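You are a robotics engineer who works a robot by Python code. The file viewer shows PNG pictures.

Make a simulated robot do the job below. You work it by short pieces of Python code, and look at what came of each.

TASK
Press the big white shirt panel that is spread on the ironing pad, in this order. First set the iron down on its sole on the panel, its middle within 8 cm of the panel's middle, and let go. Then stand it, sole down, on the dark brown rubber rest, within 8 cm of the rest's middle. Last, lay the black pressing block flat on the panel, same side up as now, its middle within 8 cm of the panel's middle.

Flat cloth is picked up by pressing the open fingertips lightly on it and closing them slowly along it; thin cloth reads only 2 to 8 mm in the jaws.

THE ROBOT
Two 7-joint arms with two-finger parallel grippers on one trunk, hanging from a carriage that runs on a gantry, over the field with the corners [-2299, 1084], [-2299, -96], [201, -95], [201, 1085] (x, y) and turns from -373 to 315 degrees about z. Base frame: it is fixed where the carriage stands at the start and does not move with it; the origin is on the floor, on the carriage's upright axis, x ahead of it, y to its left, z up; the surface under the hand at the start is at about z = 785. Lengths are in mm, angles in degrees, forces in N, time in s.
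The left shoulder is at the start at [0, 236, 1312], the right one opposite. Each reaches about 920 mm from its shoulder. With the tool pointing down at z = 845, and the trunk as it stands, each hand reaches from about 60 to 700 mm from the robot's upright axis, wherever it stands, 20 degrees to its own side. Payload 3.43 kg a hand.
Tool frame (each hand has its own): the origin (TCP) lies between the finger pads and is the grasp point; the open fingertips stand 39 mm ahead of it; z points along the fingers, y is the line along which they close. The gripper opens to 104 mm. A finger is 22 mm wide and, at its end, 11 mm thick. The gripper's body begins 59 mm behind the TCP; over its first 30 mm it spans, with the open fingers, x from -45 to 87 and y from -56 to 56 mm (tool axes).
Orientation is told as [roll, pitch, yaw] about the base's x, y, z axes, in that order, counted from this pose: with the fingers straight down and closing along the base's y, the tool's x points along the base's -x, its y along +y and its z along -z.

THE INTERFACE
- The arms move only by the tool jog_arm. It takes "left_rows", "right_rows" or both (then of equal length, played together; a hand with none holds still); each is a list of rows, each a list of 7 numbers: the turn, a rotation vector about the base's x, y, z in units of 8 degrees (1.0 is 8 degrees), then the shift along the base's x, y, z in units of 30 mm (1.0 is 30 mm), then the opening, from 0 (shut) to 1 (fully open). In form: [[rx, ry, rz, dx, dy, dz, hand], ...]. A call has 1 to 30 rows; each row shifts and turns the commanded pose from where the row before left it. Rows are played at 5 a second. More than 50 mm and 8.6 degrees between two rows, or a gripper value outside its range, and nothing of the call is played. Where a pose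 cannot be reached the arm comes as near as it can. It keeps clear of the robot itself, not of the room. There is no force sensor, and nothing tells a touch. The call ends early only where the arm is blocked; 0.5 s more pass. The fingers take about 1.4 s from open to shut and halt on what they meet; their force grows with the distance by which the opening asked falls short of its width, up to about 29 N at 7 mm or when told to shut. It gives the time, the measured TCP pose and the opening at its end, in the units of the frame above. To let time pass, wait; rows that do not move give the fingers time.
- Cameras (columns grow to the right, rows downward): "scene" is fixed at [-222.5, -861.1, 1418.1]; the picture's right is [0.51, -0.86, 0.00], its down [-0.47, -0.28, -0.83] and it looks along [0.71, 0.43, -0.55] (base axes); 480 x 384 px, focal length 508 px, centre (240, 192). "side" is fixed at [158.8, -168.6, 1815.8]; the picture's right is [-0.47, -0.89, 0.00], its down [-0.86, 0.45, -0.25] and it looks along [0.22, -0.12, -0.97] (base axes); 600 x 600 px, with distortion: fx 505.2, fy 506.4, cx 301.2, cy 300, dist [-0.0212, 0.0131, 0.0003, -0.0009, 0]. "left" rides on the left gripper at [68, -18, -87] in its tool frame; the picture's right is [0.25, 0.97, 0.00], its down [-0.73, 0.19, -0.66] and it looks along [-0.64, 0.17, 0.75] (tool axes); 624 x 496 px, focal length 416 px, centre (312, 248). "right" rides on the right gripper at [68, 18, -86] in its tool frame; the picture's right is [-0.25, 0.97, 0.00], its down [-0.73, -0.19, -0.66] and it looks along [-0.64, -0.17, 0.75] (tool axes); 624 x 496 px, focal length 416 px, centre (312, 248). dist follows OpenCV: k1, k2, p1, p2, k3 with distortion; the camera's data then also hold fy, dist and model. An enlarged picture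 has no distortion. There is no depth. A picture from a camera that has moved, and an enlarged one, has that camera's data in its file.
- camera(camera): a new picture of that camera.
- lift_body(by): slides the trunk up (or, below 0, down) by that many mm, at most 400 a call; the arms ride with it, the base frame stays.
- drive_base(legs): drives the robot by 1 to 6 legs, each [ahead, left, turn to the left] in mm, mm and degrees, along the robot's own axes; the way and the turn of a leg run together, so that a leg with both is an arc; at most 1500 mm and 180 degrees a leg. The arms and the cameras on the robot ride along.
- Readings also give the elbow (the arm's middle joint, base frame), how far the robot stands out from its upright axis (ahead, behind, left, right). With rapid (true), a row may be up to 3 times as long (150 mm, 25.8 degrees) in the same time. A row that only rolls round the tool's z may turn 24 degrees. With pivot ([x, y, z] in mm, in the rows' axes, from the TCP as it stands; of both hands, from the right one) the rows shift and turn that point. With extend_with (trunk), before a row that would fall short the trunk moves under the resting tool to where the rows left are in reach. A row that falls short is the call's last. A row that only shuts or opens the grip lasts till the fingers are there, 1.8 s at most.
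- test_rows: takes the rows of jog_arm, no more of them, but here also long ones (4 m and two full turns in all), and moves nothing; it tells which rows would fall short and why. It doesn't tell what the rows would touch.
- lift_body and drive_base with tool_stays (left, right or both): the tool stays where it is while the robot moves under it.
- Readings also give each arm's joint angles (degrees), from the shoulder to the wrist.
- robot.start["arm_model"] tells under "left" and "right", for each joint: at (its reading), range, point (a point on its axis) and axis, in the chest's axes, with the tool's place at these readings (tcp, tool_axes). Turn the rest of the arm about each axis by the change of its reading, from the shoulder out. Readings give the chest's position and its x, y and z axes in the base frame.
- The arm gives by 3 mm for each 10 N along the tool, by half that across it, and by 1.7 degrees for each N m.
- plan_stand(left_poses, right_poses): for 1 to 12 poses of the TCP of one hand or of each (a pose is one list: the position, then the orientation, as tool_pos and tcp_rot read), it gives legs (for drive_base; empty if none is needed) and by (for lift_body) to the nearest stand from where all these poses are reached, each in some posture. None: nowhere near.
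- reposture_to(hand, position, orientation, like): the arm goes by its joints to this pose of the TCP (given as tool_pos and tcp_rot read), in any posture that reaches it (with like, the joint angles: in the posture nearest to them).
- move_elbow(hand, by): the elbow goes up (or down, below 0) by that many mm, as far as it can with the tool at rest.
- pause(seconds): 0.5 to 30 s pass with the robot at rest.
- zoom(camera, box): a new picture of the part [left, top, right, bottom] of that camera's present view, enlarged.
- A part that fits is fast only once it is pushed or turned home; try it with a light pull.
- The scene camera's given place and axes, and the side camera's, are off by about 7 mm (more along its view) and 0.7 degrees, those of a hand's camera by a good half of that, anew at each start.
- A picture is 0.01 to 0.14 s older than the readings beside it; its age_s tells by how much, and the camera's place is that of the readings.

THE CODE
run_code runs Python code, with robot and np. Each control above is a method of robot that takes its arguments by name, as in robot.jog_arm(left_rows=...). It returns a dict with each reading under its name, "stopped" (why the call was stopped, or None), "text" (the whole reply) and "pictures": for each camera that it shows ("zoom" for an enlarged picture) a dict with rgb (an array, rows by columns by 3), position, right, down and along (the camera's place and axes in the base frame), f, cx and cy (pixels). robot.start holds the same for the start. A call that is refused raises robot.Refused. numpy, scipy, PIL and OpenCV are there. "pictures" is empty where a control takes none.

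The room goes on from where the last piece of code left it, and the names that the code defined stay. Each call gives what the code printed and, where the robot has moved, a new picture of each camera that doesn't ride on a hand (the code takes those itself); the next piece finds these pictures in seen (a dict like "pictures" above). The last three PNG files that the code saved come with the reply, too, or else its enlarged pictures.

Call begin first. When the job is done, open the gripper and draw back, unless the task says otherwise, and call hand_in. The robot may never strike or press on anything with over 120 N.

Request:
begin()

```text
The code runs in /workdir/runs/start0.
t: 0.0
left_tool_pos: [475.6, -27.2, 1110.9]
left_tcp_rot: [0.0, 0.0, 0.0]
left_finger_gap: 104.2
left_joint angles: [-29.0, 10.7, 76.4, 31.0, 105.8, 163.9, 134.8]
left_elbow: [169.0, 142.1, 1182.9]
right_tool_pos: [447.2, -475.7, 1092.3]
right_tcp_rot: [0.0, -0.1, -0.1]
right_finger_gap: 104.0
right_joint angles: [28.2, -3.1, 84.6, 36.6, 105.8, 163.9, 77.7]
right_elbow: [137.3, -309.3, 1163.3]
trunk travel left (down, up): [-325.0, 315.0]
robot x, y, heading: [0.4, 1.5, -0.1]
stands out: [539.0, 96.0, 332.0, 541.0]
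chest position: [0.6, 0.7, 1311.3]
chest axes: [[1.0, 0.0, 0.0], [0.0, 1.0, 0.0], [0.0, 0.0, 1.0]]
at 0 s; pictures: scene, side
```

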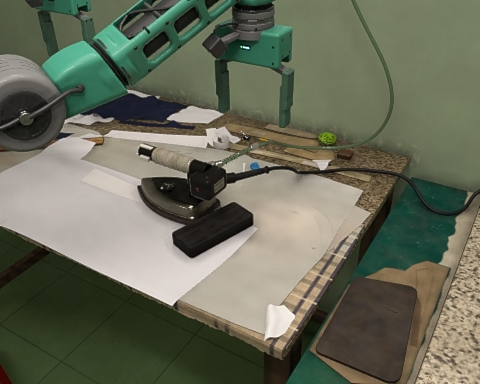

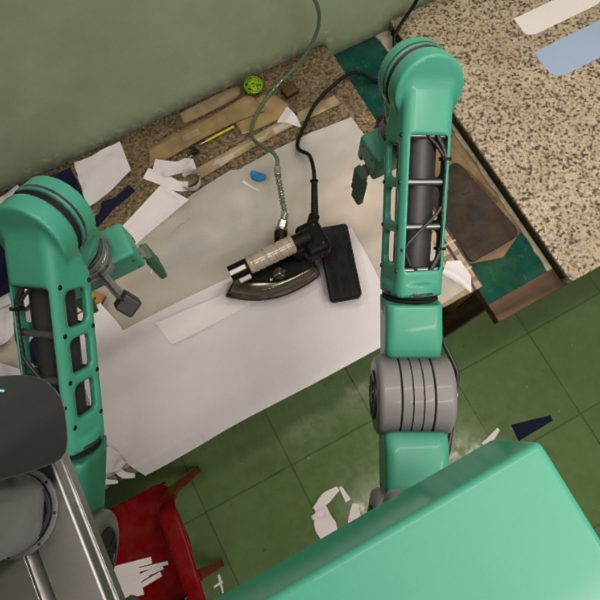

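```python
from PIL import Image
import json
print(robot.start.keys())
for k,v in robot.start.items():
    if k not in('pictures','text'): print(k,v)
def save(p,name,scale=1):
    im=Image.fromarray(p['rgb'])
    if scale!=1: im=im.resize((int(im.width*scale),int(im.height*scale)),Image.LANCZOS)
    im.save(name)
def info(p):
    print({k:(v if k!='rgb' else v.shape) for k,v in p.items()})
L0=robot.camera(camera='left')['pictures']['left']
R0=robot.camera(camera='right')['pictures']['right']
info(L0);info(R0)
for k,p in robot.start['pictures'].items(): info(p)
save(L0,'l.png',1.5);save(R0,'r.png',1.5)
```

```text
dict_keys(['stopped', 'text', 't', 'left_tool_pos', 'left_tcp_rot', 'left_finger_gap', 'left_joint angles', 'left_elbow', 'right_tool_pos', 'right_tcp_rot', 'right_finger_gap', 'right_joint angles', 'right_elbow', 'trunk travel left (down, up)', 'robot x, y, heading', 'stands out', 'chest position', 'chest axes', 'pictures', 'arm_model'])
stopped None
t 0.0
left_tool_pos [475.6, -27.2, 1110.9]
left_tcp_rot [0.0, 0.0, 0.0]
left_finger_gap 104.2
left_joint angles [-29.0, 10.7, 76.4, 31.0, 105.8, 163.9, 134.8]
left_elbow [169.0, 142.1, 1182.9]
right_tool_pos [447.2, -475.7, 1092.3]
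right_tcp_rot [0.0, -0.1, -0.1]
right_finger_gap 104.0
right_joint angles [28.2, -3.1, 84.6, 36.6, 105.8, 163.9, 77.7]
right_elbow [137.3, -309.3, 1163.3]
trunk travel left (down, up) [-325.0, 315.0]
robot x, y, heading [0.4, 1.5, -0.1]
stands out [539.0, 96.0, 332.0, 541.0]
chest position [0.6, 0.7, 1311.3]
chest axes [[1.0, 0.0, 0.0], [0.0, 1.0, 0.0], [0.0, 0.0, 1.0]]
arm_model {'left': {'at': [-28.95, 10.7, 76.37, 30.97, 105.83, 163.86, 134.78], 'range': [[-107.0, 107.0], [-66.0, 124.0], [-26.0, 95.0], [2.0, 147.0], [-164.0, 164.0], [-164.0, 164.0], [-172.0, 172.0]], 'point': [[0.0, 235.9, 102.8], [0.0, 235.9, 0.0], [26.3, 221.4, -158.9], [169.3, 142.3, -129.6], [277.8, 82.2, -106.1], [475.5, -27.2, 14.3], [475.5, -27.2, -55.7]], 'axis': [[0.0, 0.0, 1.0], [-0.4841, -0.875, 0.0], [-0.4841, -0.875, 0.0], [-0.4841, -0.875, 0.0], [-0.7723, 0.4273, -0.4701], [-0.6146, 0.61, 0.5001], [0.0, 0.0001, 1.0]], 'slides': [False, False, False, False, False, False, False], 'tcp': [475.5, -27.2, -200.2], 'tool_axes': [[-1.0, 0.0, 0.0], [0.0, 1.0, -0.0001], [0.0, -0.0001, -1.0]]}, 'right': {'at': [28.17, -3.14, 84.56, 36.62, 105.83, 163.86, 77.67], 'range': [[-107.0, 107.0], [-66.0, 124.0], [-26.0, 95.0], [2.0, 147.0], [-164.0, 164.0], [-164.0, 164.0], [-172.0, 172.0]], 'point': [[0.0, -235.9, 102.8], [0.0, -235.9, 0.0], [-7.8, -231.7, -161.4], [138.1, -309.8, -148.4], [247.4, -368.4, -124.9], [446.6, -475.1, -4.5], [446.7, -475.1, -74.5]], 'axis': [[0.0, 0.0, -1.0], [-0.472, -0.8816, 0.0], [-0.472, -0.8816, 0.0], [-0.472, -0.8816, 0.0], [0.778, -0.4166, 0.4703], [0.846, -0.1851, -0.5], [0.0002, 0.0, -1.0]], 'slides': [False, False, False, False, False, False, False], 'tcp': [446.7, -475.1, -218.9], 'tool_axes': [[-1.0, 0.0002, -0.0002], [0.0002, 1.0, 0.0], [0.0002, 0.0, -1.0]]}}
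{'position': array([ 406.4,  -45.1, 1198.5]), 'right': array([-2.528e-01,  9.675e-01,  5.000e-04]), 'down': array([0.7298, 0.1904, 0.6567]), 'along': array([ 0.6353,  0.1663, -0.7542]), 'f': 415.7, 'cx': 312.0, 'cy': 248.0, 'age_s': 0.029, 'rgb': (496, 624, 3)}
{'position': array([ 379.9, -458. , 1181.9]), 'right': array([0.2504, 0.9682, 0.0012]), 'down': array([ 0.731 , -0.1899,  0.6555]), 'along': array([ 0.6348, -0.1633, -0.7552]), 'f': 415.7, 'cx': 312.0, 'cy': 248.0, 'age_s': 0.047, 'rgb': (496, 624, 3)}
{'position': array([-222.5, -861.1, 1418.1]), 'right': array([ 0.5145, -0.8575,  0.    ]), 'down': array([-0.4743, -0.2846, -0.8331]), 'along': array([ 0.7144,  0.4286, -0.5531]), 'f': 507.5, 'cx': 240.0, 'cy': 192.0, 'age_s': 0.036, 'rgb': (384, 480, 3)}
{'position': array([ 379.9, -458. , 1181.9]), 'right': array([0.2504, 0.9682, 0.0012]), 'down': array([ 0.731 , -0.1899,  0.6555]), 'along': array([ 0.6348, -0.1633, -0.7552]), 'f': 415.7, 'cx': 312.0, 'cy': 248.0, 'age_s': 0.047, 'rgb': (496, 624, 3)}
{'position': array([ 406.4,  -45.1, 1198.5]), 'right': array([-2.528e-01,  9.675e-01,  5.000e-04]), 'down': array([0.7298, 0.1904, 0.6567]), 'along': array([ 0.6353,  0.1663, -0.7542]), 'f': 415.7, 'cx': 312.0, 'cy': 248.0, 'age_s': 0.029, 'rgb': (496, 624, 3)}
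{'position': array([ 158.8, -168.6, 1815.8]), 'right': array([-0.4651, -0.8853,  0.    ]), 'down': array([-0.8564,  0.4499, -0.2535]), 'along': array([ 0.2244, -0.1179, -0.9673]), 'f': 505.2, 'cx': 301.2, 'cy': 300.0, 'fy': 506.4, 'dist': array([-0.0212,  0.0131,  0.0003, -0.0009,  0.    ]), 'model': 'radial', 'age_s': 0.069, 'rgb': (600, 600, 3)}
at 0 s; pictures: l.png, r.png
```

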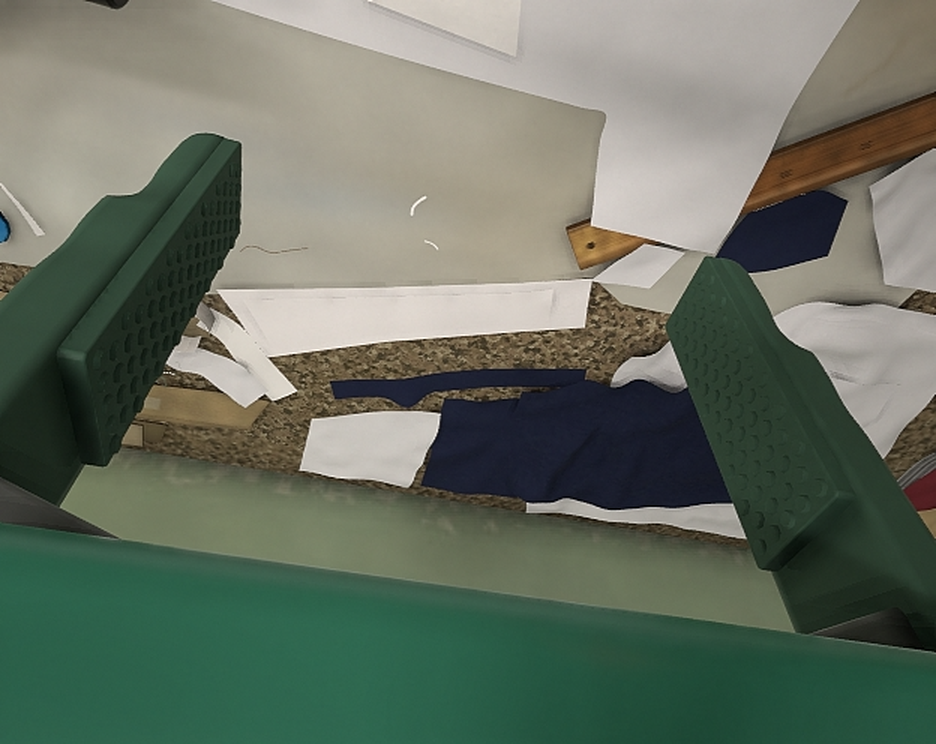

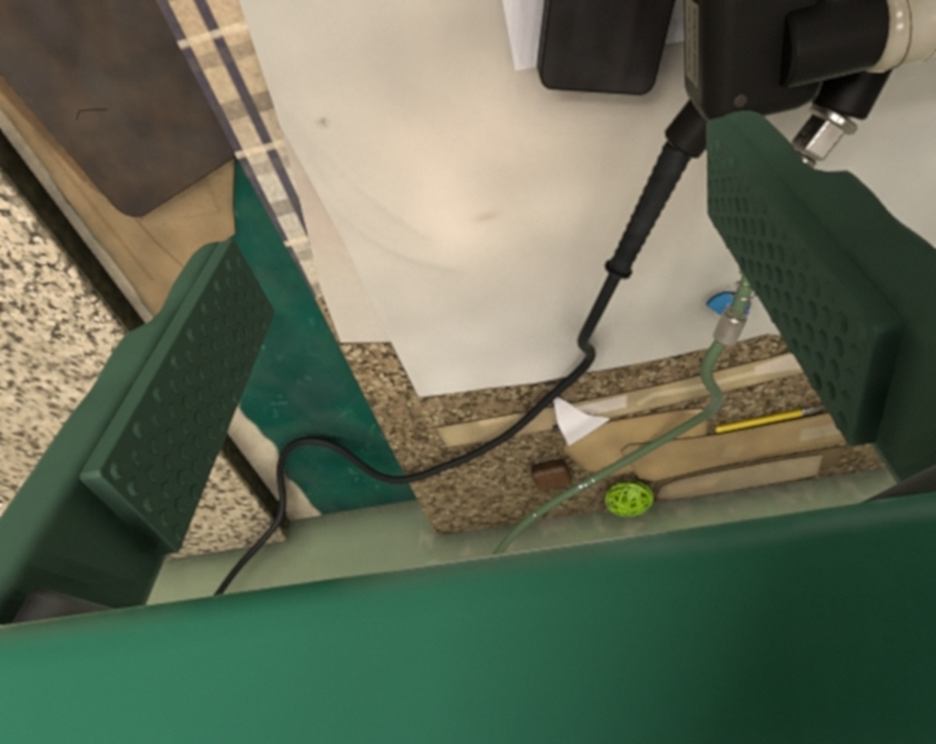

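```python
S0=robot.start['pictures']['scene'];D0=robot.start['pictures']['side']
def zoom(cam,box,name):
    p=robot.zoom(camera=cam,box=box)['pictures']['zoom']; save(p,name); info(p); return p
Z1=zoom('scene',[120,120,280,270],'a.png')
Z2=zoom('side',[210,180,380,330],'b.png')
Z3=zoom('side',[0,150,400,550],'c.png')
```

```text
{'position': array([-222.5, -861.1, 1418.1]), 'right': array([ 0.5145, -0.8575,  0.    ]), 'down': array([-0.4743, -0.2846, -0.8331]), 'along': array([ 0.7144,  0.4286, -0.5531]), 'f': 1299.1, 'cx': 342.4, 'cy': 184.3, 'age_s': 0.036, 'rgb': (384, 480, 3)}
{'position': array([ 158.8, -168.6, 1815.8]), 'right': array([-0.4651, -0.8853,  0.    ]), 'down': array([-0.8564,  0.4499, -0.2535]), 'along': array([ 0.2244, -0.1179, -0.9673]), 'f': 1780.2, 'cx': 321.5, 'cy': 458.6, 'age_s': 0.069, 'rgb': (600, 600, 3)}
{'position': array([ 158.8, -168.6, 1815.8]), 'right': array([-0.4651, -0.8853,  0.    ]), 'down': array([-0.8564,  0.4499, -0.2535]), 'along': array([ 0.2244, -0.1179, -0.9673]), 'f': 753.4, 'cx': 451.7, 'cy': 225.1, 'age_s': 0.069, 'rgb': (600, 600, 3)}
at 0 s; pictures: a.png, b.png, c.png
```

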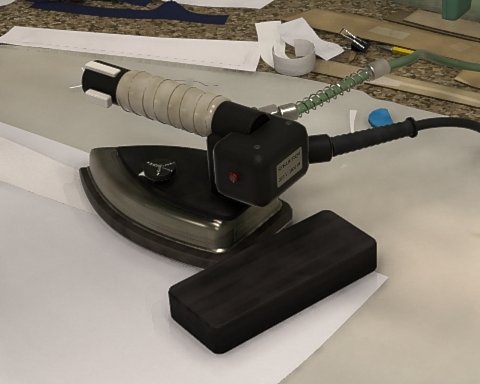

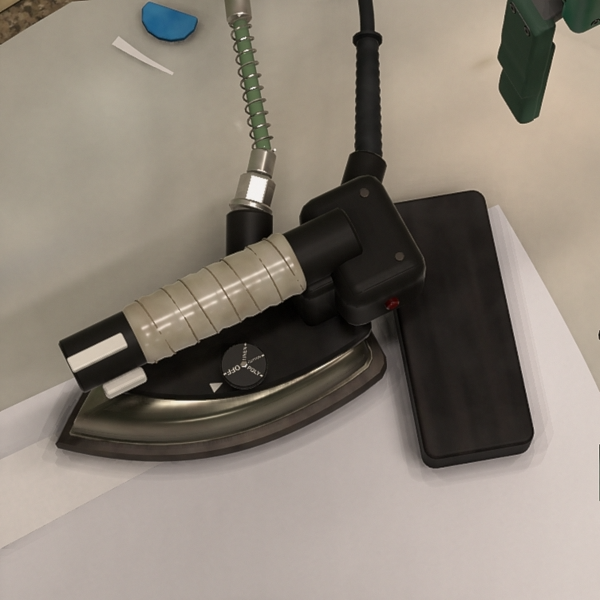

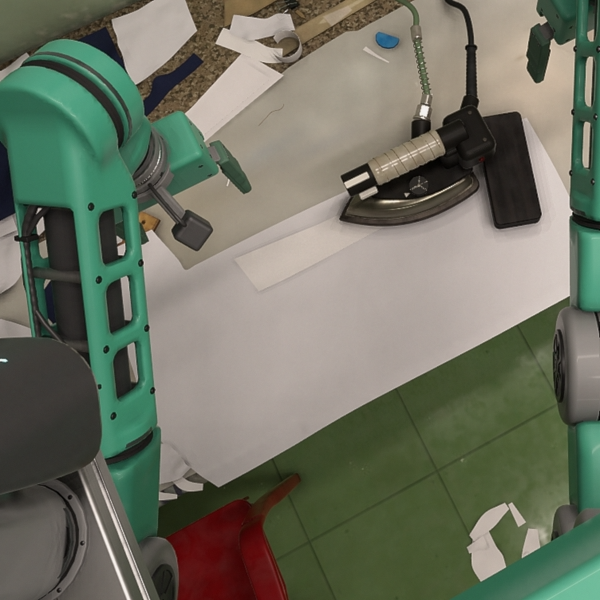

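```python
import cv2
def ray(p,u,v):
    if 'dist' in p and p.get('dist') is not None:
        K=np.array([[p['f'],0,p['cx']],[0,p.get('fy',p['f']),p['cy']],[0,0,1]])
        x,y=cv2.undistortPoints(np.array([[[u,v]]],float),K,np.array(p['dist'],float))[0,0]
    else:
        x=(u-p['cx'])/p['f'];y=(v-p['cy'])/p.get('fy',p['f'])
    d=np.array(p['along'])+x*np.array(p['right'])+y*np.array(p['down'])
    return np.array(p['position'],float),d/np.linalg.norm(d)
def onz(p,u,v,z):
    o,d=ray(p,u,v);return o+d*(z-o[2])/d[2]
def tri(*obs):
    A=np.zeros((3,3));b=np.zeros(3);rs=[]
    for p,u,v in obs:
        o,d=ray(p,u,v);M=np.eye(3)-np.outer(d,d);A+=M;b+=M@o;rs.append((o,M))
    X=np.linalg.solve(A,b)
    return X.round(1),[round(float(np.linalg.norm(M@(X-o))),1) for o,M in rs]
def proj(p,X):
    d=np.array(X,float)-p['position'];z=d@p['along'];x=d@p['right']/z;y=d@p['down']/z
    if p.get('dist') is not None:
        k1,k2,p1,p2,k3=p['dist'];r2=x*x+y*y;s=1+k1*r2+k2*r2*r2+k3*r2**3
        x,y=x*s+2*p1*x*y+p2*(r2+2*x*x),y*s+p1*(r2+2*y*y)+2*p2*x*y
    return np.array([p['cx']+p['f']*x,p['cy']+p.get('fy',p['f'])*y])
np.set_printoptions(suppress=True,precision=2)
print('panel corner',tri((Z1,387,277),(Z2,497,206),(R0,516/1.5,69/1.5)))
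print('iron tip',tri((Z1,80,170),(Z2,56,444)))
print('dial',tri((Z1,159,167),(Z2,244,366)))
print('red',tri((Z1,234,177),(Z2,393,304)))
print('screw',tri((Z1,287,126),(Z2,365,193),(R0,740/1.5,101/1.5)))
print('screw2',tri((Z1,257,148),(Z2,400,257)))
print('button',tri((Z1,103,68),(Z2,97,353)))
print('block c',tri((Z1,169,289),(Z2,426,457)),tri((Z1,217,330),(Z2,532,443)),tri((Z1,378,243),(Z2,484,191)))
print('blue',tri((Z1,379,117),(Z2,169,21)))
for uv in [(143,474),(380,348),(358,258),(122,329),(90,300),(105,440)]: print(uv,onz(D0,*uv,785))
```

```text
panel corner (array([ 492.4, -464.5,  786.4]), [7.7, 2.4, 8.2])
iron tip (array([ 483.1, -160.6,  789.8]), [5.4, 5.4])
dial (array([ 456.4, -275.8,  846.2]), [4.5, 4.5])
red (array([ 440.9, -362.9,  874.8]), [3.9, 3.9])
screw (array([ 497.1, -371.8,  897.5]), [6.4, 1.9, 7.0])
screw2 (array([ 456.5, -374.7,  896.4]), [3.6, 3.6])
button (array([ 482.4, -203.1,  904.5]), [4.9, 4.9])
block c (array([ 368.7, -348.9,  809.4]), [4.9, 4.9]) (array([ 347.4, -408.1,  810. ]), [5.2, 5.2]) (array([ 496.8, -458.5,  813.6]), [3.6, 3.6])
blue (array([ 700. , -344.2,  790.4]), [3.8, 3.8])
(143, 474) [232.36 139.37 785.  ]
(380, 348) [ 232.14 -390.56  785.  ]
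(358, 258) [ 423.67 -446.23  785.  ]
(122, 329) [516.31  64.89 785.  ]
(90, 300) [605.64 101.   785.  ]
(105, 440) [325.74 180.73 785.  ]
at 0 s; pictures: none, as the robot has not moved
```

```python
from scipy.spatial.transform import Rotation as Rot
RB=np.diag([-1.,1,-1])
def Rof(rpy): return Rot.from_euler('xyz',rpy,degrees=True).as_matrix()
state=dict(robot.start)
grip={'left':1.0,'right':1.0}
def upd(r):
    for k,v in r.items():
        if k not in ('pictures','text'): state[k]=v
    if r.get('stopped'): print('STOPPED',r['stopped'])
    return r
def pose(h): return np.array(state[h+'_tool_pos'],float),np.array(state[h+'_tcp_rot'],float)
def show(h):
    print(h,'t',state['t'],state[h+'_tool_pos'],state[h+'_tcp_rot'],'gap',state[h+'_finger_gap'],'J',state[h+'_joint angles'],'chest',state['chest position'])
def mkrows(h,pos=None,rpy=None,g=None,step=25,astep=5,start=None,ease=False):
    p0,r0=pose(h) if start is None else start
    pos=p0 if pos is None else np.array(pos,float); rpy=r0 if rpy is None else np.array(rpy,float)
    rv=Rot.from_matrix(Rof(rpy)@Rof(r0).T).as_rotvec(degrees=True);d=pos-p0
    n=max(1,int(np.ceil(max(np.linalg.norm(d)/step,np.linalg.norm(rv)/astep))))
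    w=np.ones(n)
    if ease and n>=2:
        w=np.concatenate([[.25,.55],np.ones(max(n-1,1)),[.55,.25]])
    w=w/w.sum()
    g=grip[h] if g is None else g
    return [list(map(float,rv*k/8))+list(map(float,d*k/30))+[float(g)] for k in w]
def play(h,rows,**kw):
    for i in range(0,len(rows),30):
        r=upd(robot.jog_arm(**{h+'_rows':rows[i:i+30]},**kw))
        if r.get('stopped'): print(r['text']);break
    grip[h]=rows[-1][6]
    show(h);return r
def move(h,pos=None,rpy=None,g=None,step=25,astep=5,ease=False,**kw):
    return play(h,mkrows(h,pos,rpy,g,step,astep,ease=ease),**kw)
def test(h,pos,rpy):
    r=robot.test_rows(**{h+'_rows':mkrows(h,pos,rpy,step=45,astep=8)[:30]});print(r['text'])
def cam(c,name=None,scale=1.5):
    p=robot.camera(camera=c)['pictures'][c]
    if name: save(p,name,scale)
    return p
test('left',[300,50,1200],[0,25,0])
test('left',[330,80,1150],[0,25,0])
```

```text
left hand would fall short: row 1, 2, 3, 4, 5 (row 1: joint 3, 6 at its end (1 is at the shoulder); short by 9.0 mm and 1.0 degrees; the last pose is in reach with the trunk moved by 300.0 mm; with extend_with the robot looks for a place from which the rows are in reach)
left hand would fall short: row 2, 3, 4, 5 (row 2: joint 3, 6 at its end (1 is at the shoulder); short by 37.0 mm and 5.0 degrees; the last pose is in reach with the trunk moved by 250.0 mm; with extend_with the robot looks for a place from which the rows are in reach)
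at 0 s; pictures: scene, side
```

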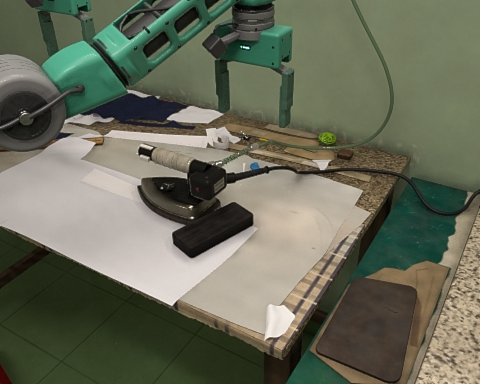

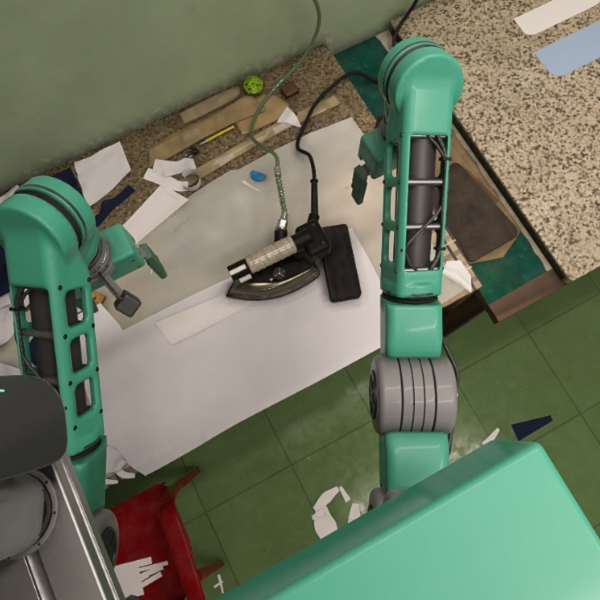

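```python
test('left',[400,400,1110],[0,0,-75])
```

```text
left hand would fall short: row 3, 4, 5, 6, 7, 8, 9, 10 (row 3: joint 3, 6 at its end (1 is at the shoulder); short by 32.0 mm and 6.0 degrees; the last pose is in reach with the trunk moved by 50.0 mm; with extend_with the robot looks for a place from which the rows are in reach)
at 0 s; pictures: scene, side
```

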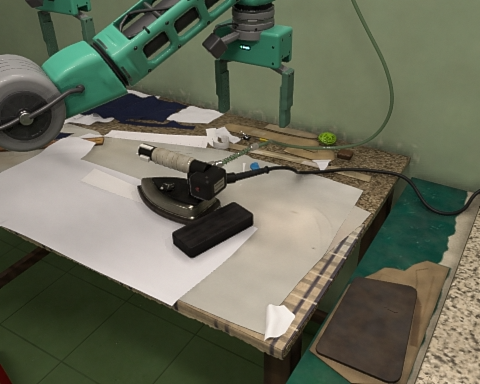

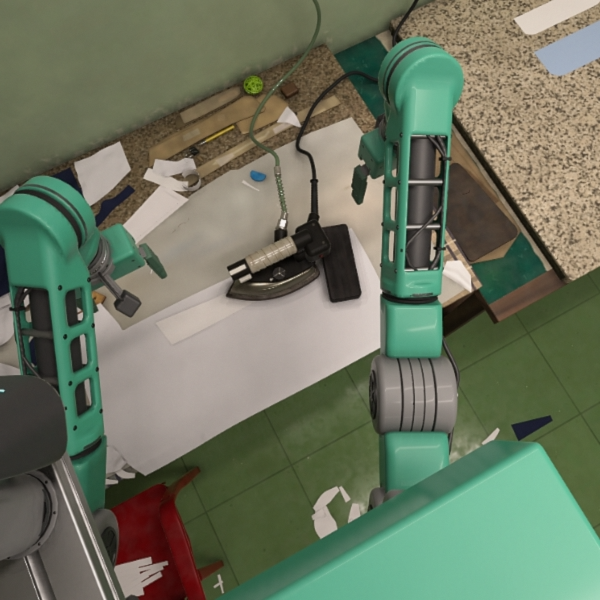

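```python
from scipy.optimize import least_squares
AM=robot.start['arm_model']
def fk(h,q,full=False):
    m=AM[h];R=np.eye(3);t=np.zeros(3);pts=[]
    for i in range(7):
        a=np.array(m['axis'][i]);a=a/np.linalg.norm(a);p=np.array(m['point'][i])
        pts.append(R@p+t)
        Ri=Rot.from_rotvec(a*np.radians(q[i]-m['at'][i])).as_matrix()
        t=R@(p-Ri@p)+t;R=R@Ri
    P=R@np.array(m['tcp'])+t;T=R@np.array(m['tool_axes']).T
    return (P,T,pts) if full else (P,T)
def ik(h,pos,rpy,chest=None,q0=None,head=0):
    chest=np.array(state['chest position'] if chest is None else chest,float)
    C=Rof([0,0,head])
    P=C.T@(np.array(pos)-chest);T=C.T@Rof(rpy)@RB
    rg=np.array(AM[h]['range']);q0=np.clip(np.array(state[h+'_joint angles'] if q0 is None else q0,float),rg[:,0]+.01,rg[:,1]-.01)
    def f(q):
        p,t=fk(h,q);return np.concatenate([p-P,5*Rot.from_matrix(t@T.T).as_rotvec(degrees=True),0.01*(q-q0)])
    s=least_squares(f,q0,bounds=(rg[:,0],rg[:,1]))
    return s.x.round(0),round(float(np.linalg.norm(s.fun[:3])),1),round(float(np.linalg.norm(s.fun[3:6])/5),1)
for pos,rpy in [([400,400,1110],[0,0,-75]),([400,400,1050],[0,0,-75]),([450,430,1090],[0,0,-75]),([470,-260,900],[0,0,90]),([470,-260,900],[0,0,-90])]:
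    print(pos,rpy,ik('left',pos,rpy))
for pos,rpy in [([470,-260,900],[0,0,90]),([470,-260,900],[0,0,-90]),([370,-60,900],[0,0,90]),([370,-60,900],[0,0,-90]),([350,-700,800],[0,0,0]),([350,-700,800],[0,0,90]),([350,-700,800],[0,0,-90])]:
    print(pos,rpy,ik('right',pos,rpy))
```

```text
[400, 400, 1110] [0, 0, -75] (array([ 22., -29.,  95.,  56., 106., 164.,   8.]), 19.1, 3.9)
[400, 400, 1050] [0, 0, -75] (array([ 22., -32.,  95.,  53., 113., 156.,  16.]), 0.0, 0.0)
[450, 430, 1090] [0, 0, -75] (array([ 23., -11.,  95.,  32., 113., 157.,  14.]), 0.0, 0.0)
[470, -260, 900] [0, 0, 90] (array([-36.,  49., -13.,  73., 101., 164., 172.]), 181.7, 58.7)
[470, -260, 900] [0, 0, -90] (array([-47.,  74., -13.,  19., 151.,  95., 108.]), 3.3, 0.5)
[470, -260, 900] [0, 0, 90] (array([  3., -21.,  71.,  49., 137., 124.,  44.]), 0.0, 0.0)
[470, -260, 900] [0, 0, -90] (array([  8.,  21., -13., 107., 105., 164., 172.]), 49.1, 15.3)
[370, -60, 900] [0, 0, 90] (array([-25., -34.,  70.,  67., 134., 129.,  69.]), 0.0, 0.0)
[370, -60, 900] [0, 0, -90] (array([ -8.,   7., -13., 122., 107., 164., 172.]), 118.6, 32.3)
[350, -700, 800] [0, 0, 0] (array([ 53.,  21.,  35.,  27., 150.,  99.,  96.]), 0.0, 0.0)
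[350, -700, 800] [0, 0, 90] (array([ 53.,  21.,  38.,  22., 150.,  97.,   7.]), 0.0, 0.0)
[350, -700, 800] [0, 0, -90] (array([ 55.,  38., -13.,  68., 143., 116., 172.]), 22.1, 5.4)
at 0 s; pictures: none, as the robot has not moved
```

```python
r=upd(robot.lift_body(by=120));show('left');show('right')
move('left',[475,0,1160],[0,0,-10])
move('left',[430,380,1160],[0,0,-80],step=30,astep=6)
L1=cam('left','l.png')
```

```text
left t 2.1 [475.3, -27.4, 1230.8] [0.0, 0.0, 0.0] gap 104.2 J [-29.0, 10.7, 77.9, 29.2, 106.7, 162.9, 135.7] chest [0.1, -0.4, 1427.7]
right t 2.1 [446.3, -474.8, 1211.8] [0.0, -0.1, -0.1] gap 104.0 J [28.1, -3.2, 86.2, 34.9, 106.6, 163.0, 78.5] chest [0.1, -0.4, 1427.7]
left t 3.3 [476.9, 1.5, 1160.2] [-0.1, -0.1, -9.9] gap 104.2 J [-26.2, 1.3, 73.6, 37.8, 119.9, 148.1, 136.1] chest [-0.1, 0.0, 1430.2]
left t 6.4 [429.1, 379.3, 1161.9] [-0.1, -0.2, -79.9] gap 104.2 J [18.6, -24.6, 95.0, 45.2, 113.2, 156.0, 14.7] chest [0.3, 0.4, 1413.9]
at 6 s; pictures: scene, side, l.png
```

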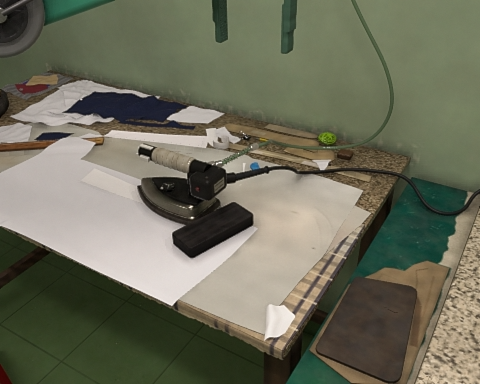

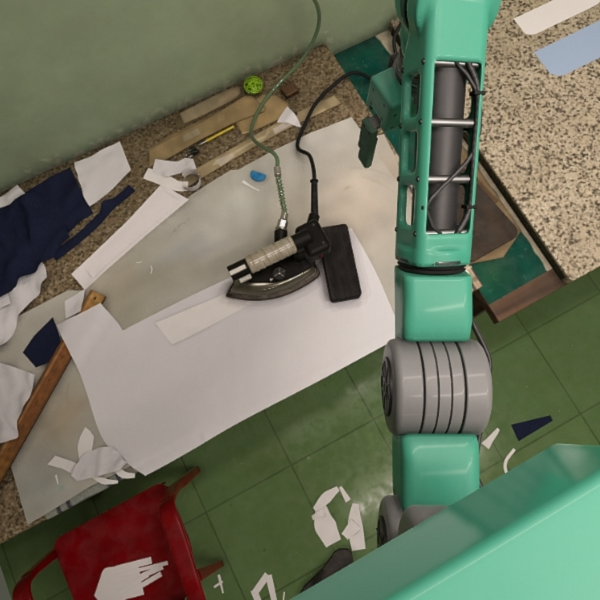

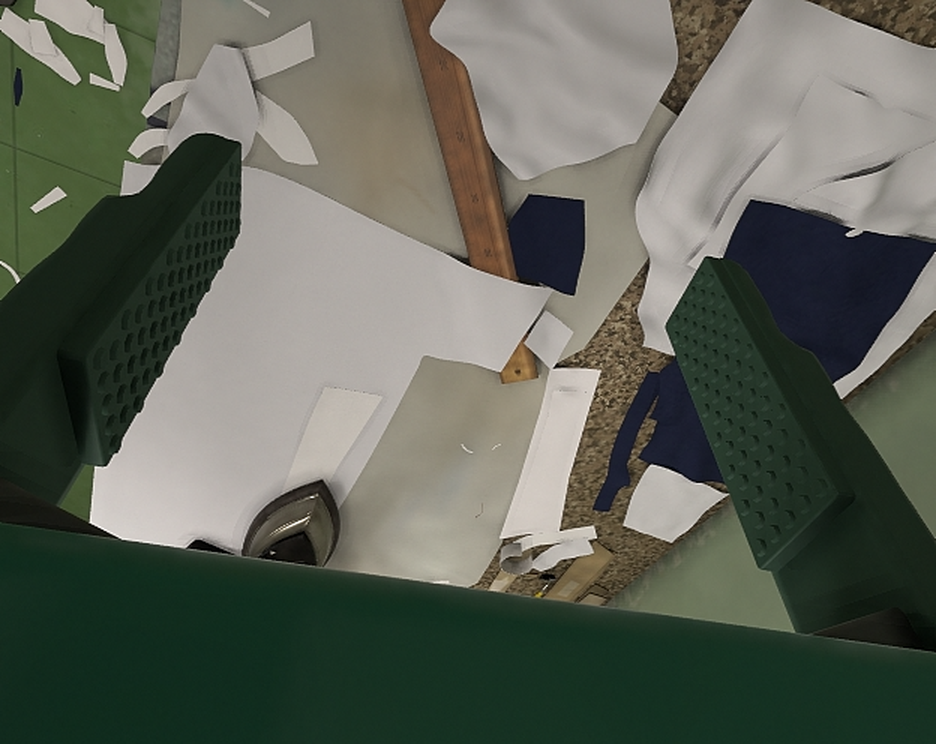

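```python
def ortho(p,z,xr,yr,s=1.0,grid=100,marks=()):
    xs=np.arange(xr[1],xr[0],-1/s);ys=np.arange(yr[1],yr[0],-1/s)
    Y,X=np.meshgrid(ys,xs);P=np.stack([X,Y,np.full_like(X,z)],-1)-p['position']
    zz=P@p['along'];x=P@p['right']/zz;y=P@p['down']/zz
    if p.get('dist') is not None:
        k1,k2,p1,p2,k3=p['dist'];r2=x*x+y*y;sc=1+k1*r2+k2*r2*r2
        x,y=x*sc+2*p1*x*y+p2*(r2+2*x*x),y*sc+p1*(r2+2*y*y)+2*p2*x*y
    u=(p['cx']+p['f']*x).astype('f4');v=(p['cy']+p.get('fy',p['f'])*y).astype('f4')
    u[zz<=0]=-1
    im=cv2.remap(np.ascontiguousarray(p['rgb']),u,v,cv2.INTER_CUBIC)
    ov=im.copy()
    for gx in range(int(np.ceil(xr[0]/grid))*grid,int(xr[1])+1,grid):
        r=int((xr[1]-gx)*s);cv2.line(ov,(0,r),(im.shape[1],r),(0,255,255),1);cv2.putText(im,str(gx),(2,r-2),0,.4,(255,255,0),1);cv2.putText(ov,str(gx),(2,r-2),0,.4,(255,255,0),1)
    for gy in range(int(np.ceil(yr[0]/grid))*grid,int(yr[1])+1,grid):
        c=int((yr[1]-gy)*s);cv2.line(ov,(c,0),(c,im.shape[0]),(0,255,255),1);cv2.putText(im,str(gy),(c+2,12),0,.4,(255,255,0),1);cv2.putText(ov,str(gy),(c+2,12),0,.4,(255,255,0),1)
    im=cv2.addWeighted(im,.7,ov,.3,0)
    for m in marks: cv2.drawMarker(im,(int((yr[1]-m[1])*s),int((xr[1]-m[0])*s)),(255,0,0),cv2.MARKER_CROSS,12,1)
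    return im
D1=seen['side'];S1=seen['scene']
Image.fromarray(ortho(D1,785,(100,800),(-800,350),1)).save('a.png')
Image.fromarray(ortho(S1,785,(100,800),(-800,350),1)).save('b.png')
Z4=zoom('scene',[280,240,440,384],'c.png')
```

```text
{'position': array([-222.5, -861.1, 1418.1]), 'right': array([ 0.51, -0.86,  0.  ]), 'down': array([-0.47, -0.28, -0.83]), 'along': array([ 0.71,  0.43, -0.55]), 'f': 1353.2, 'cx': -80.0, 'cy': -128.0, 'age_s': 0.066, 'rgb': (384, 480, 3)}
at 6 s; pictures: a.png, b.png, c.png
```

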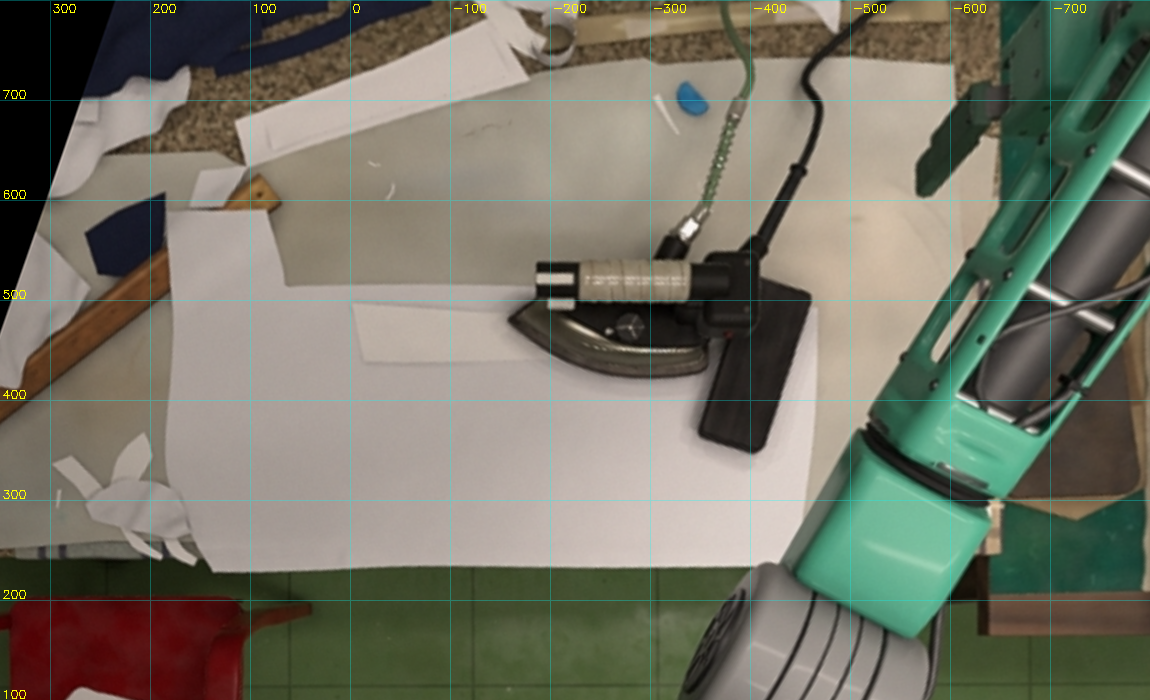

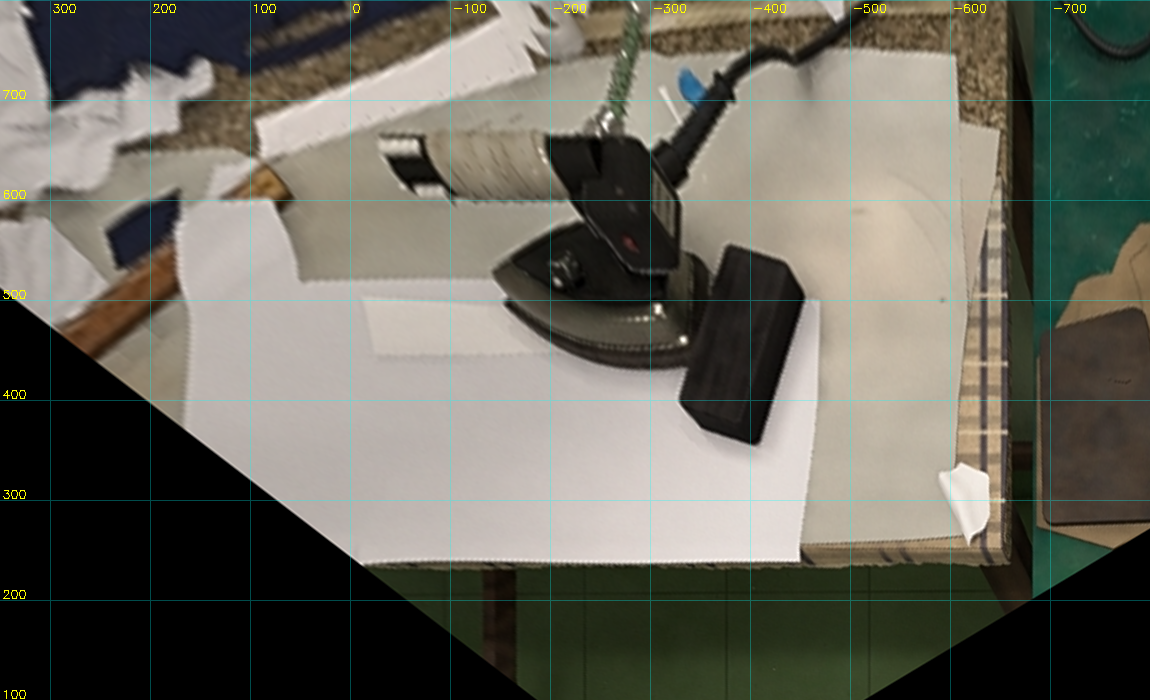

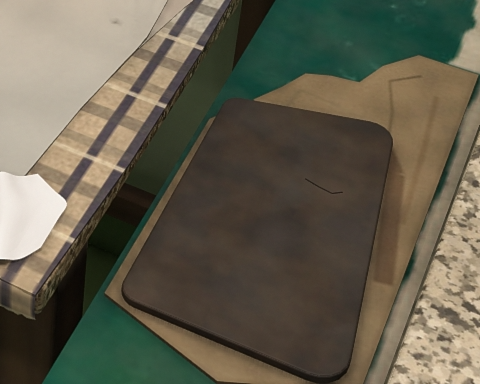

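```python
for pos,rpy in [([280,-700,1130],[0,0,0]),([260,-720,1100],[0,10,0]),([400,-560,1130],[0,0,-60])]:
    print(pos,rpy,ik('right',pos,rpy))
move('right',[440,-500,1130],[0,0,0])
move('right',[250,-740,1130],[0,0,10])
R1=cam('right','r.png')
```

```text
[280, -700, 1130] [0, 0, 0] (array([ 59.,   3.,  73.,  33., 125., 142.,  66.]), 0.0, 0.0)
[260, -720, 1100] [0, 10, 0] (array([ 58.,  10.,  68.,  26., 117., 140.,  65.]), 0.0, 0.0)
[400, -560, 1130] [0, 0, -60] (array([ 39.,   1.,  60.,  56., 109., 160., 130.]), 0.0, 0.0)
right t 7.7 [438.0, -502.6, 1131.3] [0.0, -0.1, -0.1] gap 104.0 J [31.2, -5.8, 78.4, 39.1, 121.6, 145.8, 90.4] chest [0.6, -1.8, 1414.8]
right t 10.8 [251.7, -738.9, 1129.0] [0.3, 0.3, 10.2] gap 104.0 J [63.3, 9.1, 71.4, 26.1, 128.6, 136.0, 55.3] chest [0.6, 0.7, 1422.1]
at 11 s; pictures: scene, side, r.png
```

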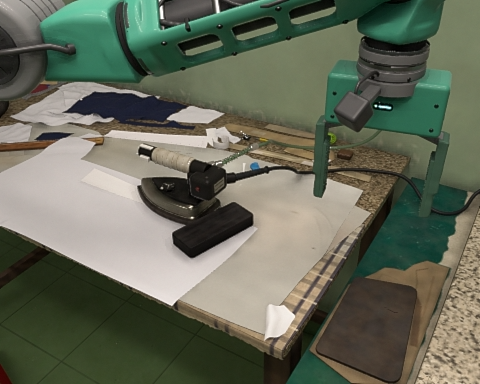

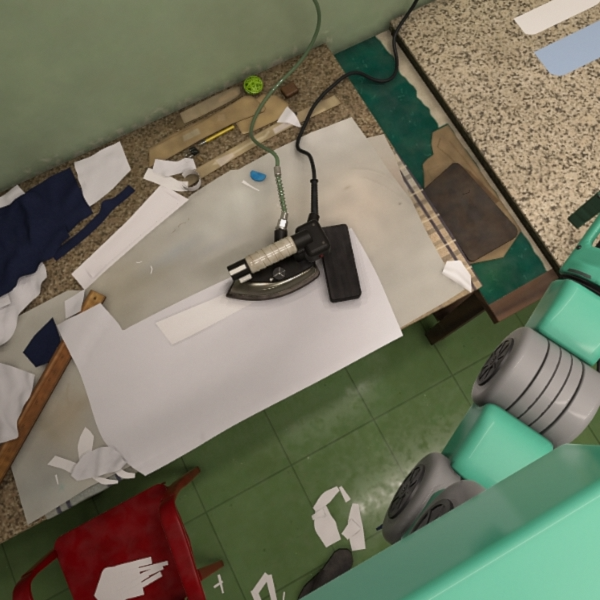

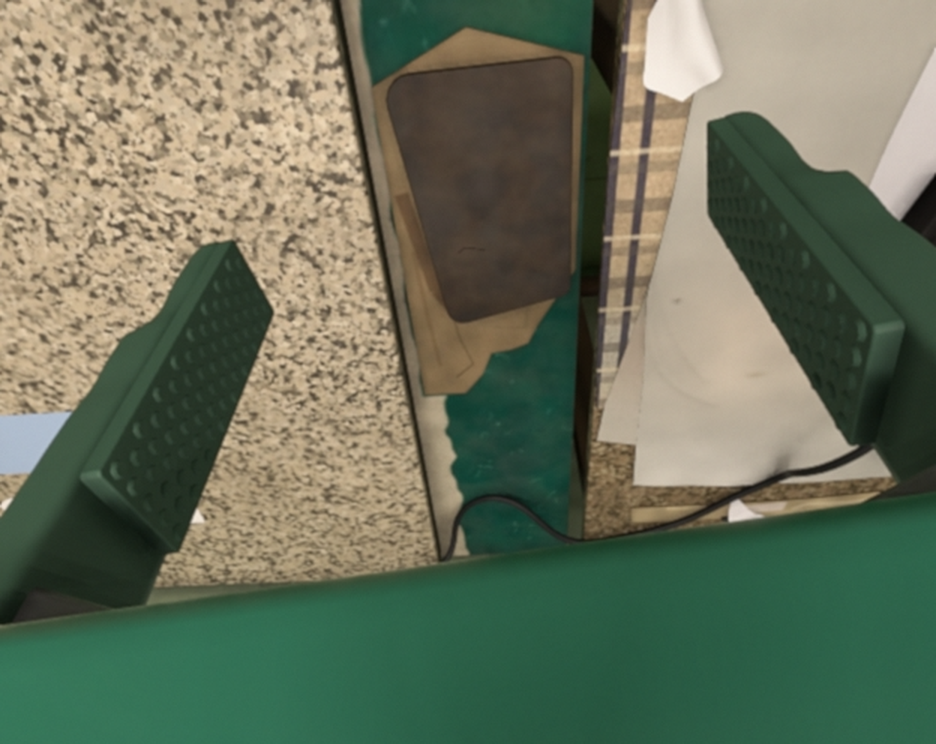

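```python
D2=seen['side'];S2=seen['scene']
Z5=zoom('side',[400,110,580,330],'a.png')
Z6=zoom('right',[200,0,460,280],'b.png')
Z7=zoom('side',[420,0,600,300],'c.png')
```

```text
{'position': array([ 158.8, -168.6, 1815.8]), 'right': array([-0.47, -0.89,  0.  ]), 'down': array([-0.86,  0.45, -0.25]), 'along': array([ 0.22, -0.12, -0.97]), 'f': 1369.9, 'cx': -215.6, 'cy': 518.3, 'age_s': 0.045, 'rgb': (600, 600, 3)}
{'position': array([ 182.7, -733.5, 1216.8]), 'right': array([0.08, 1.  , 0.  ]), 'down': array([ 0.76, -0.06,  0.65]), 'along': array([ 0.65, -0.05, -0.76]), 'f': 736.3, 'cx': 280.1, 'cy': 439.3, 'age_s': 0.056, 'rgb': (496, 624, 3)}
{'position': array([ 158.8, -168.6, 1815.8]), 'right': array([-0.47, -0.89,  0.  ]), 'down': array([-0.86,  0.45, -0.25]), 'along': array([ 0.22, -0.12, -0.97]), 'f': 1002.4, 'cx': -2.2, 'cy': 599.9, 'age_s': 0.045, 'rgb': (600, 600, 3)}
at 11 s; pictures: a.png, b.png, c.png
```

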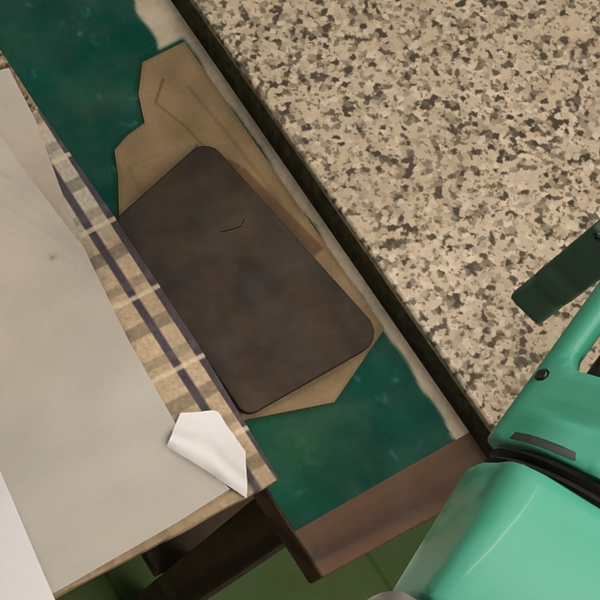

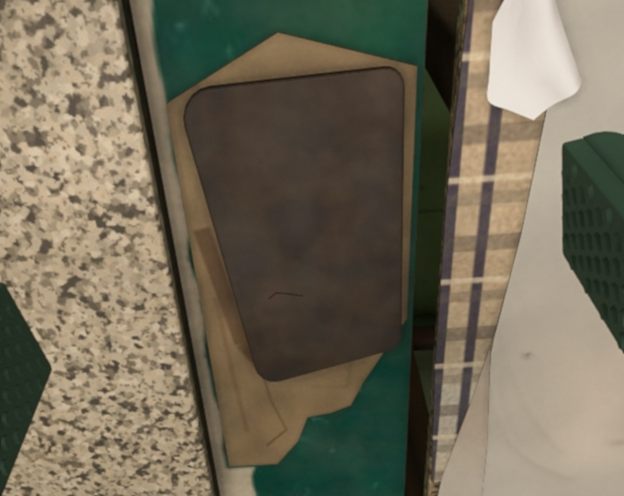

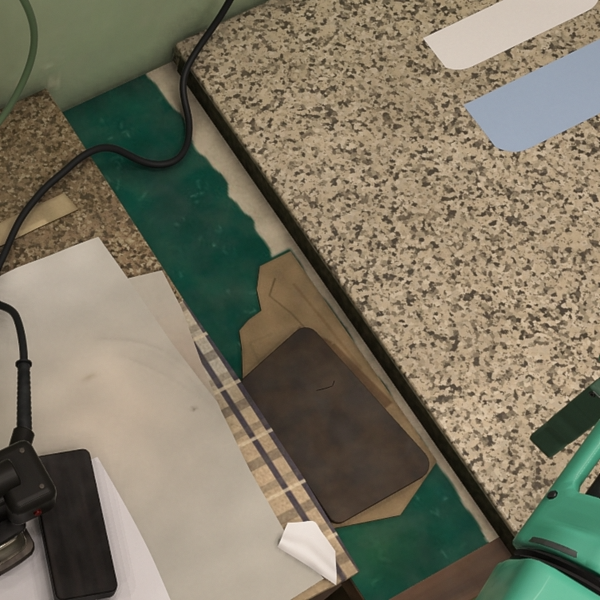

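```python
print('thread end1',tri((Z4,305,179),(Z5,220,232),(Z6,302,295)))
print('thread knee',tri((Z4,332,193),(Z5,241,227),(Z6,276,293)))
print('cardboard tip',tri((Z4,303,74),(Z5,115,150),(Z6,351,406)))
print('cardboard front',tri((Z5,335,402),(Z6,279,33)))
print('cardboard far',tri((Z4,418,55),(Z5,142,62),(Z6,279,463)))
print('spot',tri((Z5,52,257),(Z6,527,355),(R0,322/1.5,122/1.5),(S2,319,247)))
print('paper tip',tri((Z5,246,497),(S2,265,339)))
print('counter corner',tri((Z7,176,47),(R1,441/1.5,588/1.5)))
for z in (690,700,710):
  print(z,[onz(Z6,*uv,z)[:2] for uv in [(182,90),(403,66),(400,347),(262,384)]])
for z in (700,750,780,800,850):
  print(z,'R1',[onz(R1,u/1.5,v/1.5,z)[:2] for u,v in [(334,0),(438,560)]],'side',[onz(Z7,u,v,z)[:2] for u,v in [(178,52),(512,535)]],'scene',[onz(S2,u,v,z)[:2] for u,v in [(479,213),(421,383)]])
```

```text
thread end1 (array([ 456.4, -745.6,  744.7]), [7.6, 1.8, 9.0])
thread knee (array([ 452.8, -764.4,  744.7]), [8.1, 1.0, 8.9])
cardboard tip (array([ 568.4, -710.7,  735.6]), [6.9, 2.0, 8.6])
cardboard front (array([ 280.2, -741.6,  756.1]), [2.0, 2.0])
cardboard far (array([ 632.7, -777.5,  733.9]), [8.8, 2.5, 11.2])
spot (array([ 492.9, -589.4,  786.4]), [1.9, 8.8, 9.3, 17.3])
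paper tip (array([ 247.5, -620.4,  793.5]), [3.7, 3.7])
counter corner (array([ 929.8, -826.1,  777.6]), [0.6, 0.6])
690 [array([ 320.95, -809.83]), array([ 317.46, -662.66]), array([ 538.11, -658.23]), array([ 567.9 , -778.97])]
700 [array([ 318.33, -808.38]), array([ 314.91, -664.01]), array([ 531.36, -659.66]), array([ 560.59, -778.11])]
710 [array([ 315.7 , -806.94]), array([ 312.35, -665.35]), array([ 524.61, -661.09]), array([ 553.28, -777.24])]
700 R1 [array([ 264.47, -836.65]), array([ 985.46, -839.31])] side [array([ 978.6, -872.7]), array([ 207.22, -874.02])] scene [array([ 922.74, -845.22]), array([ 373.59, -848.12])]
750 R1 [array([ 256.56, -826.67]), array([ 907.79, -829.07])] side [array([ 941.86, -841.15]), array([ 205.05, -842.41])] scene [array([ 843.  , -846.32]), array([ 332.08, -849.03])]
780 R1 [array([ 251.81, -820.68]), array([ 861.19, -822.93])] side [array([ 919.82, -822.22]), array([ 203.75, -823.44])] scene [array([ 795.15, -846.99]), array([ 307.18, -849.57])]
800 R1 [array([ 248.65, -816.69]), array([ 830.13, -818.84])] side [array([ 905.12, -809.6 ]), array([ 202.88, -810.8 ])] scene [array([ 763.26, -847.43]), array([ 290.58, -849.93])]
850 R1 [array([ 240.73, -806.71]), array([ 752.46, -808.6 ])] side [array([ 868.39, -778.05]), array([ 200.71, -779.19])] scene [array([ 683.51, -848.53]), array([ 249.08, -850.83])]
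at 11 s; pictures: none, as the robot has not moved
```

```python
views={}
def snap(name,c='right',f=None):
    p=cam(c,f);p['tool']=pose(c) if c in('left','right') else None;views[name]=p;return p
snap('R1')
move('right',[400,-560,1060],[0,0,-75]);snap('R2',f='a.png')
move('right',[470,-470,1040],[0,0,90],astep=7);snap('R3',f='b.png')
move('right',[380,-290,1020],[0,0,10],astep=7);snap('R4',f='c.png')
```

```text
right t 14.9 [399.0, -559.0, 1061.0] [-0.7, -0.1, -74.8] gap 104.0 J [38.8, -3.0, 55.6, 55.1, 126.8, 138.2, 163.2] chest [0.5, -0.4, 1426.1]
right t 20.1 [471.0, -472.5, 1038.1] [0.2, -0.2, 90.0] gap 104.0 J [26.6, -3.9, 66.1, 36.4, 137.8, 122.5, 20.9] chest [-0.1, -0.9, 1438.0]
right t 23.1 [379.5, -289.2, 1021.1] [0.1, 0.1, 9.8] gap 104.0 J [8.2, -35.9, 62.1, 78.6, 131.4, 132.8, 113.1] chest [0.5, -0.1, 1435.2]
at 23 s; pictures: scene, side, a.png, b.png, c.png
```

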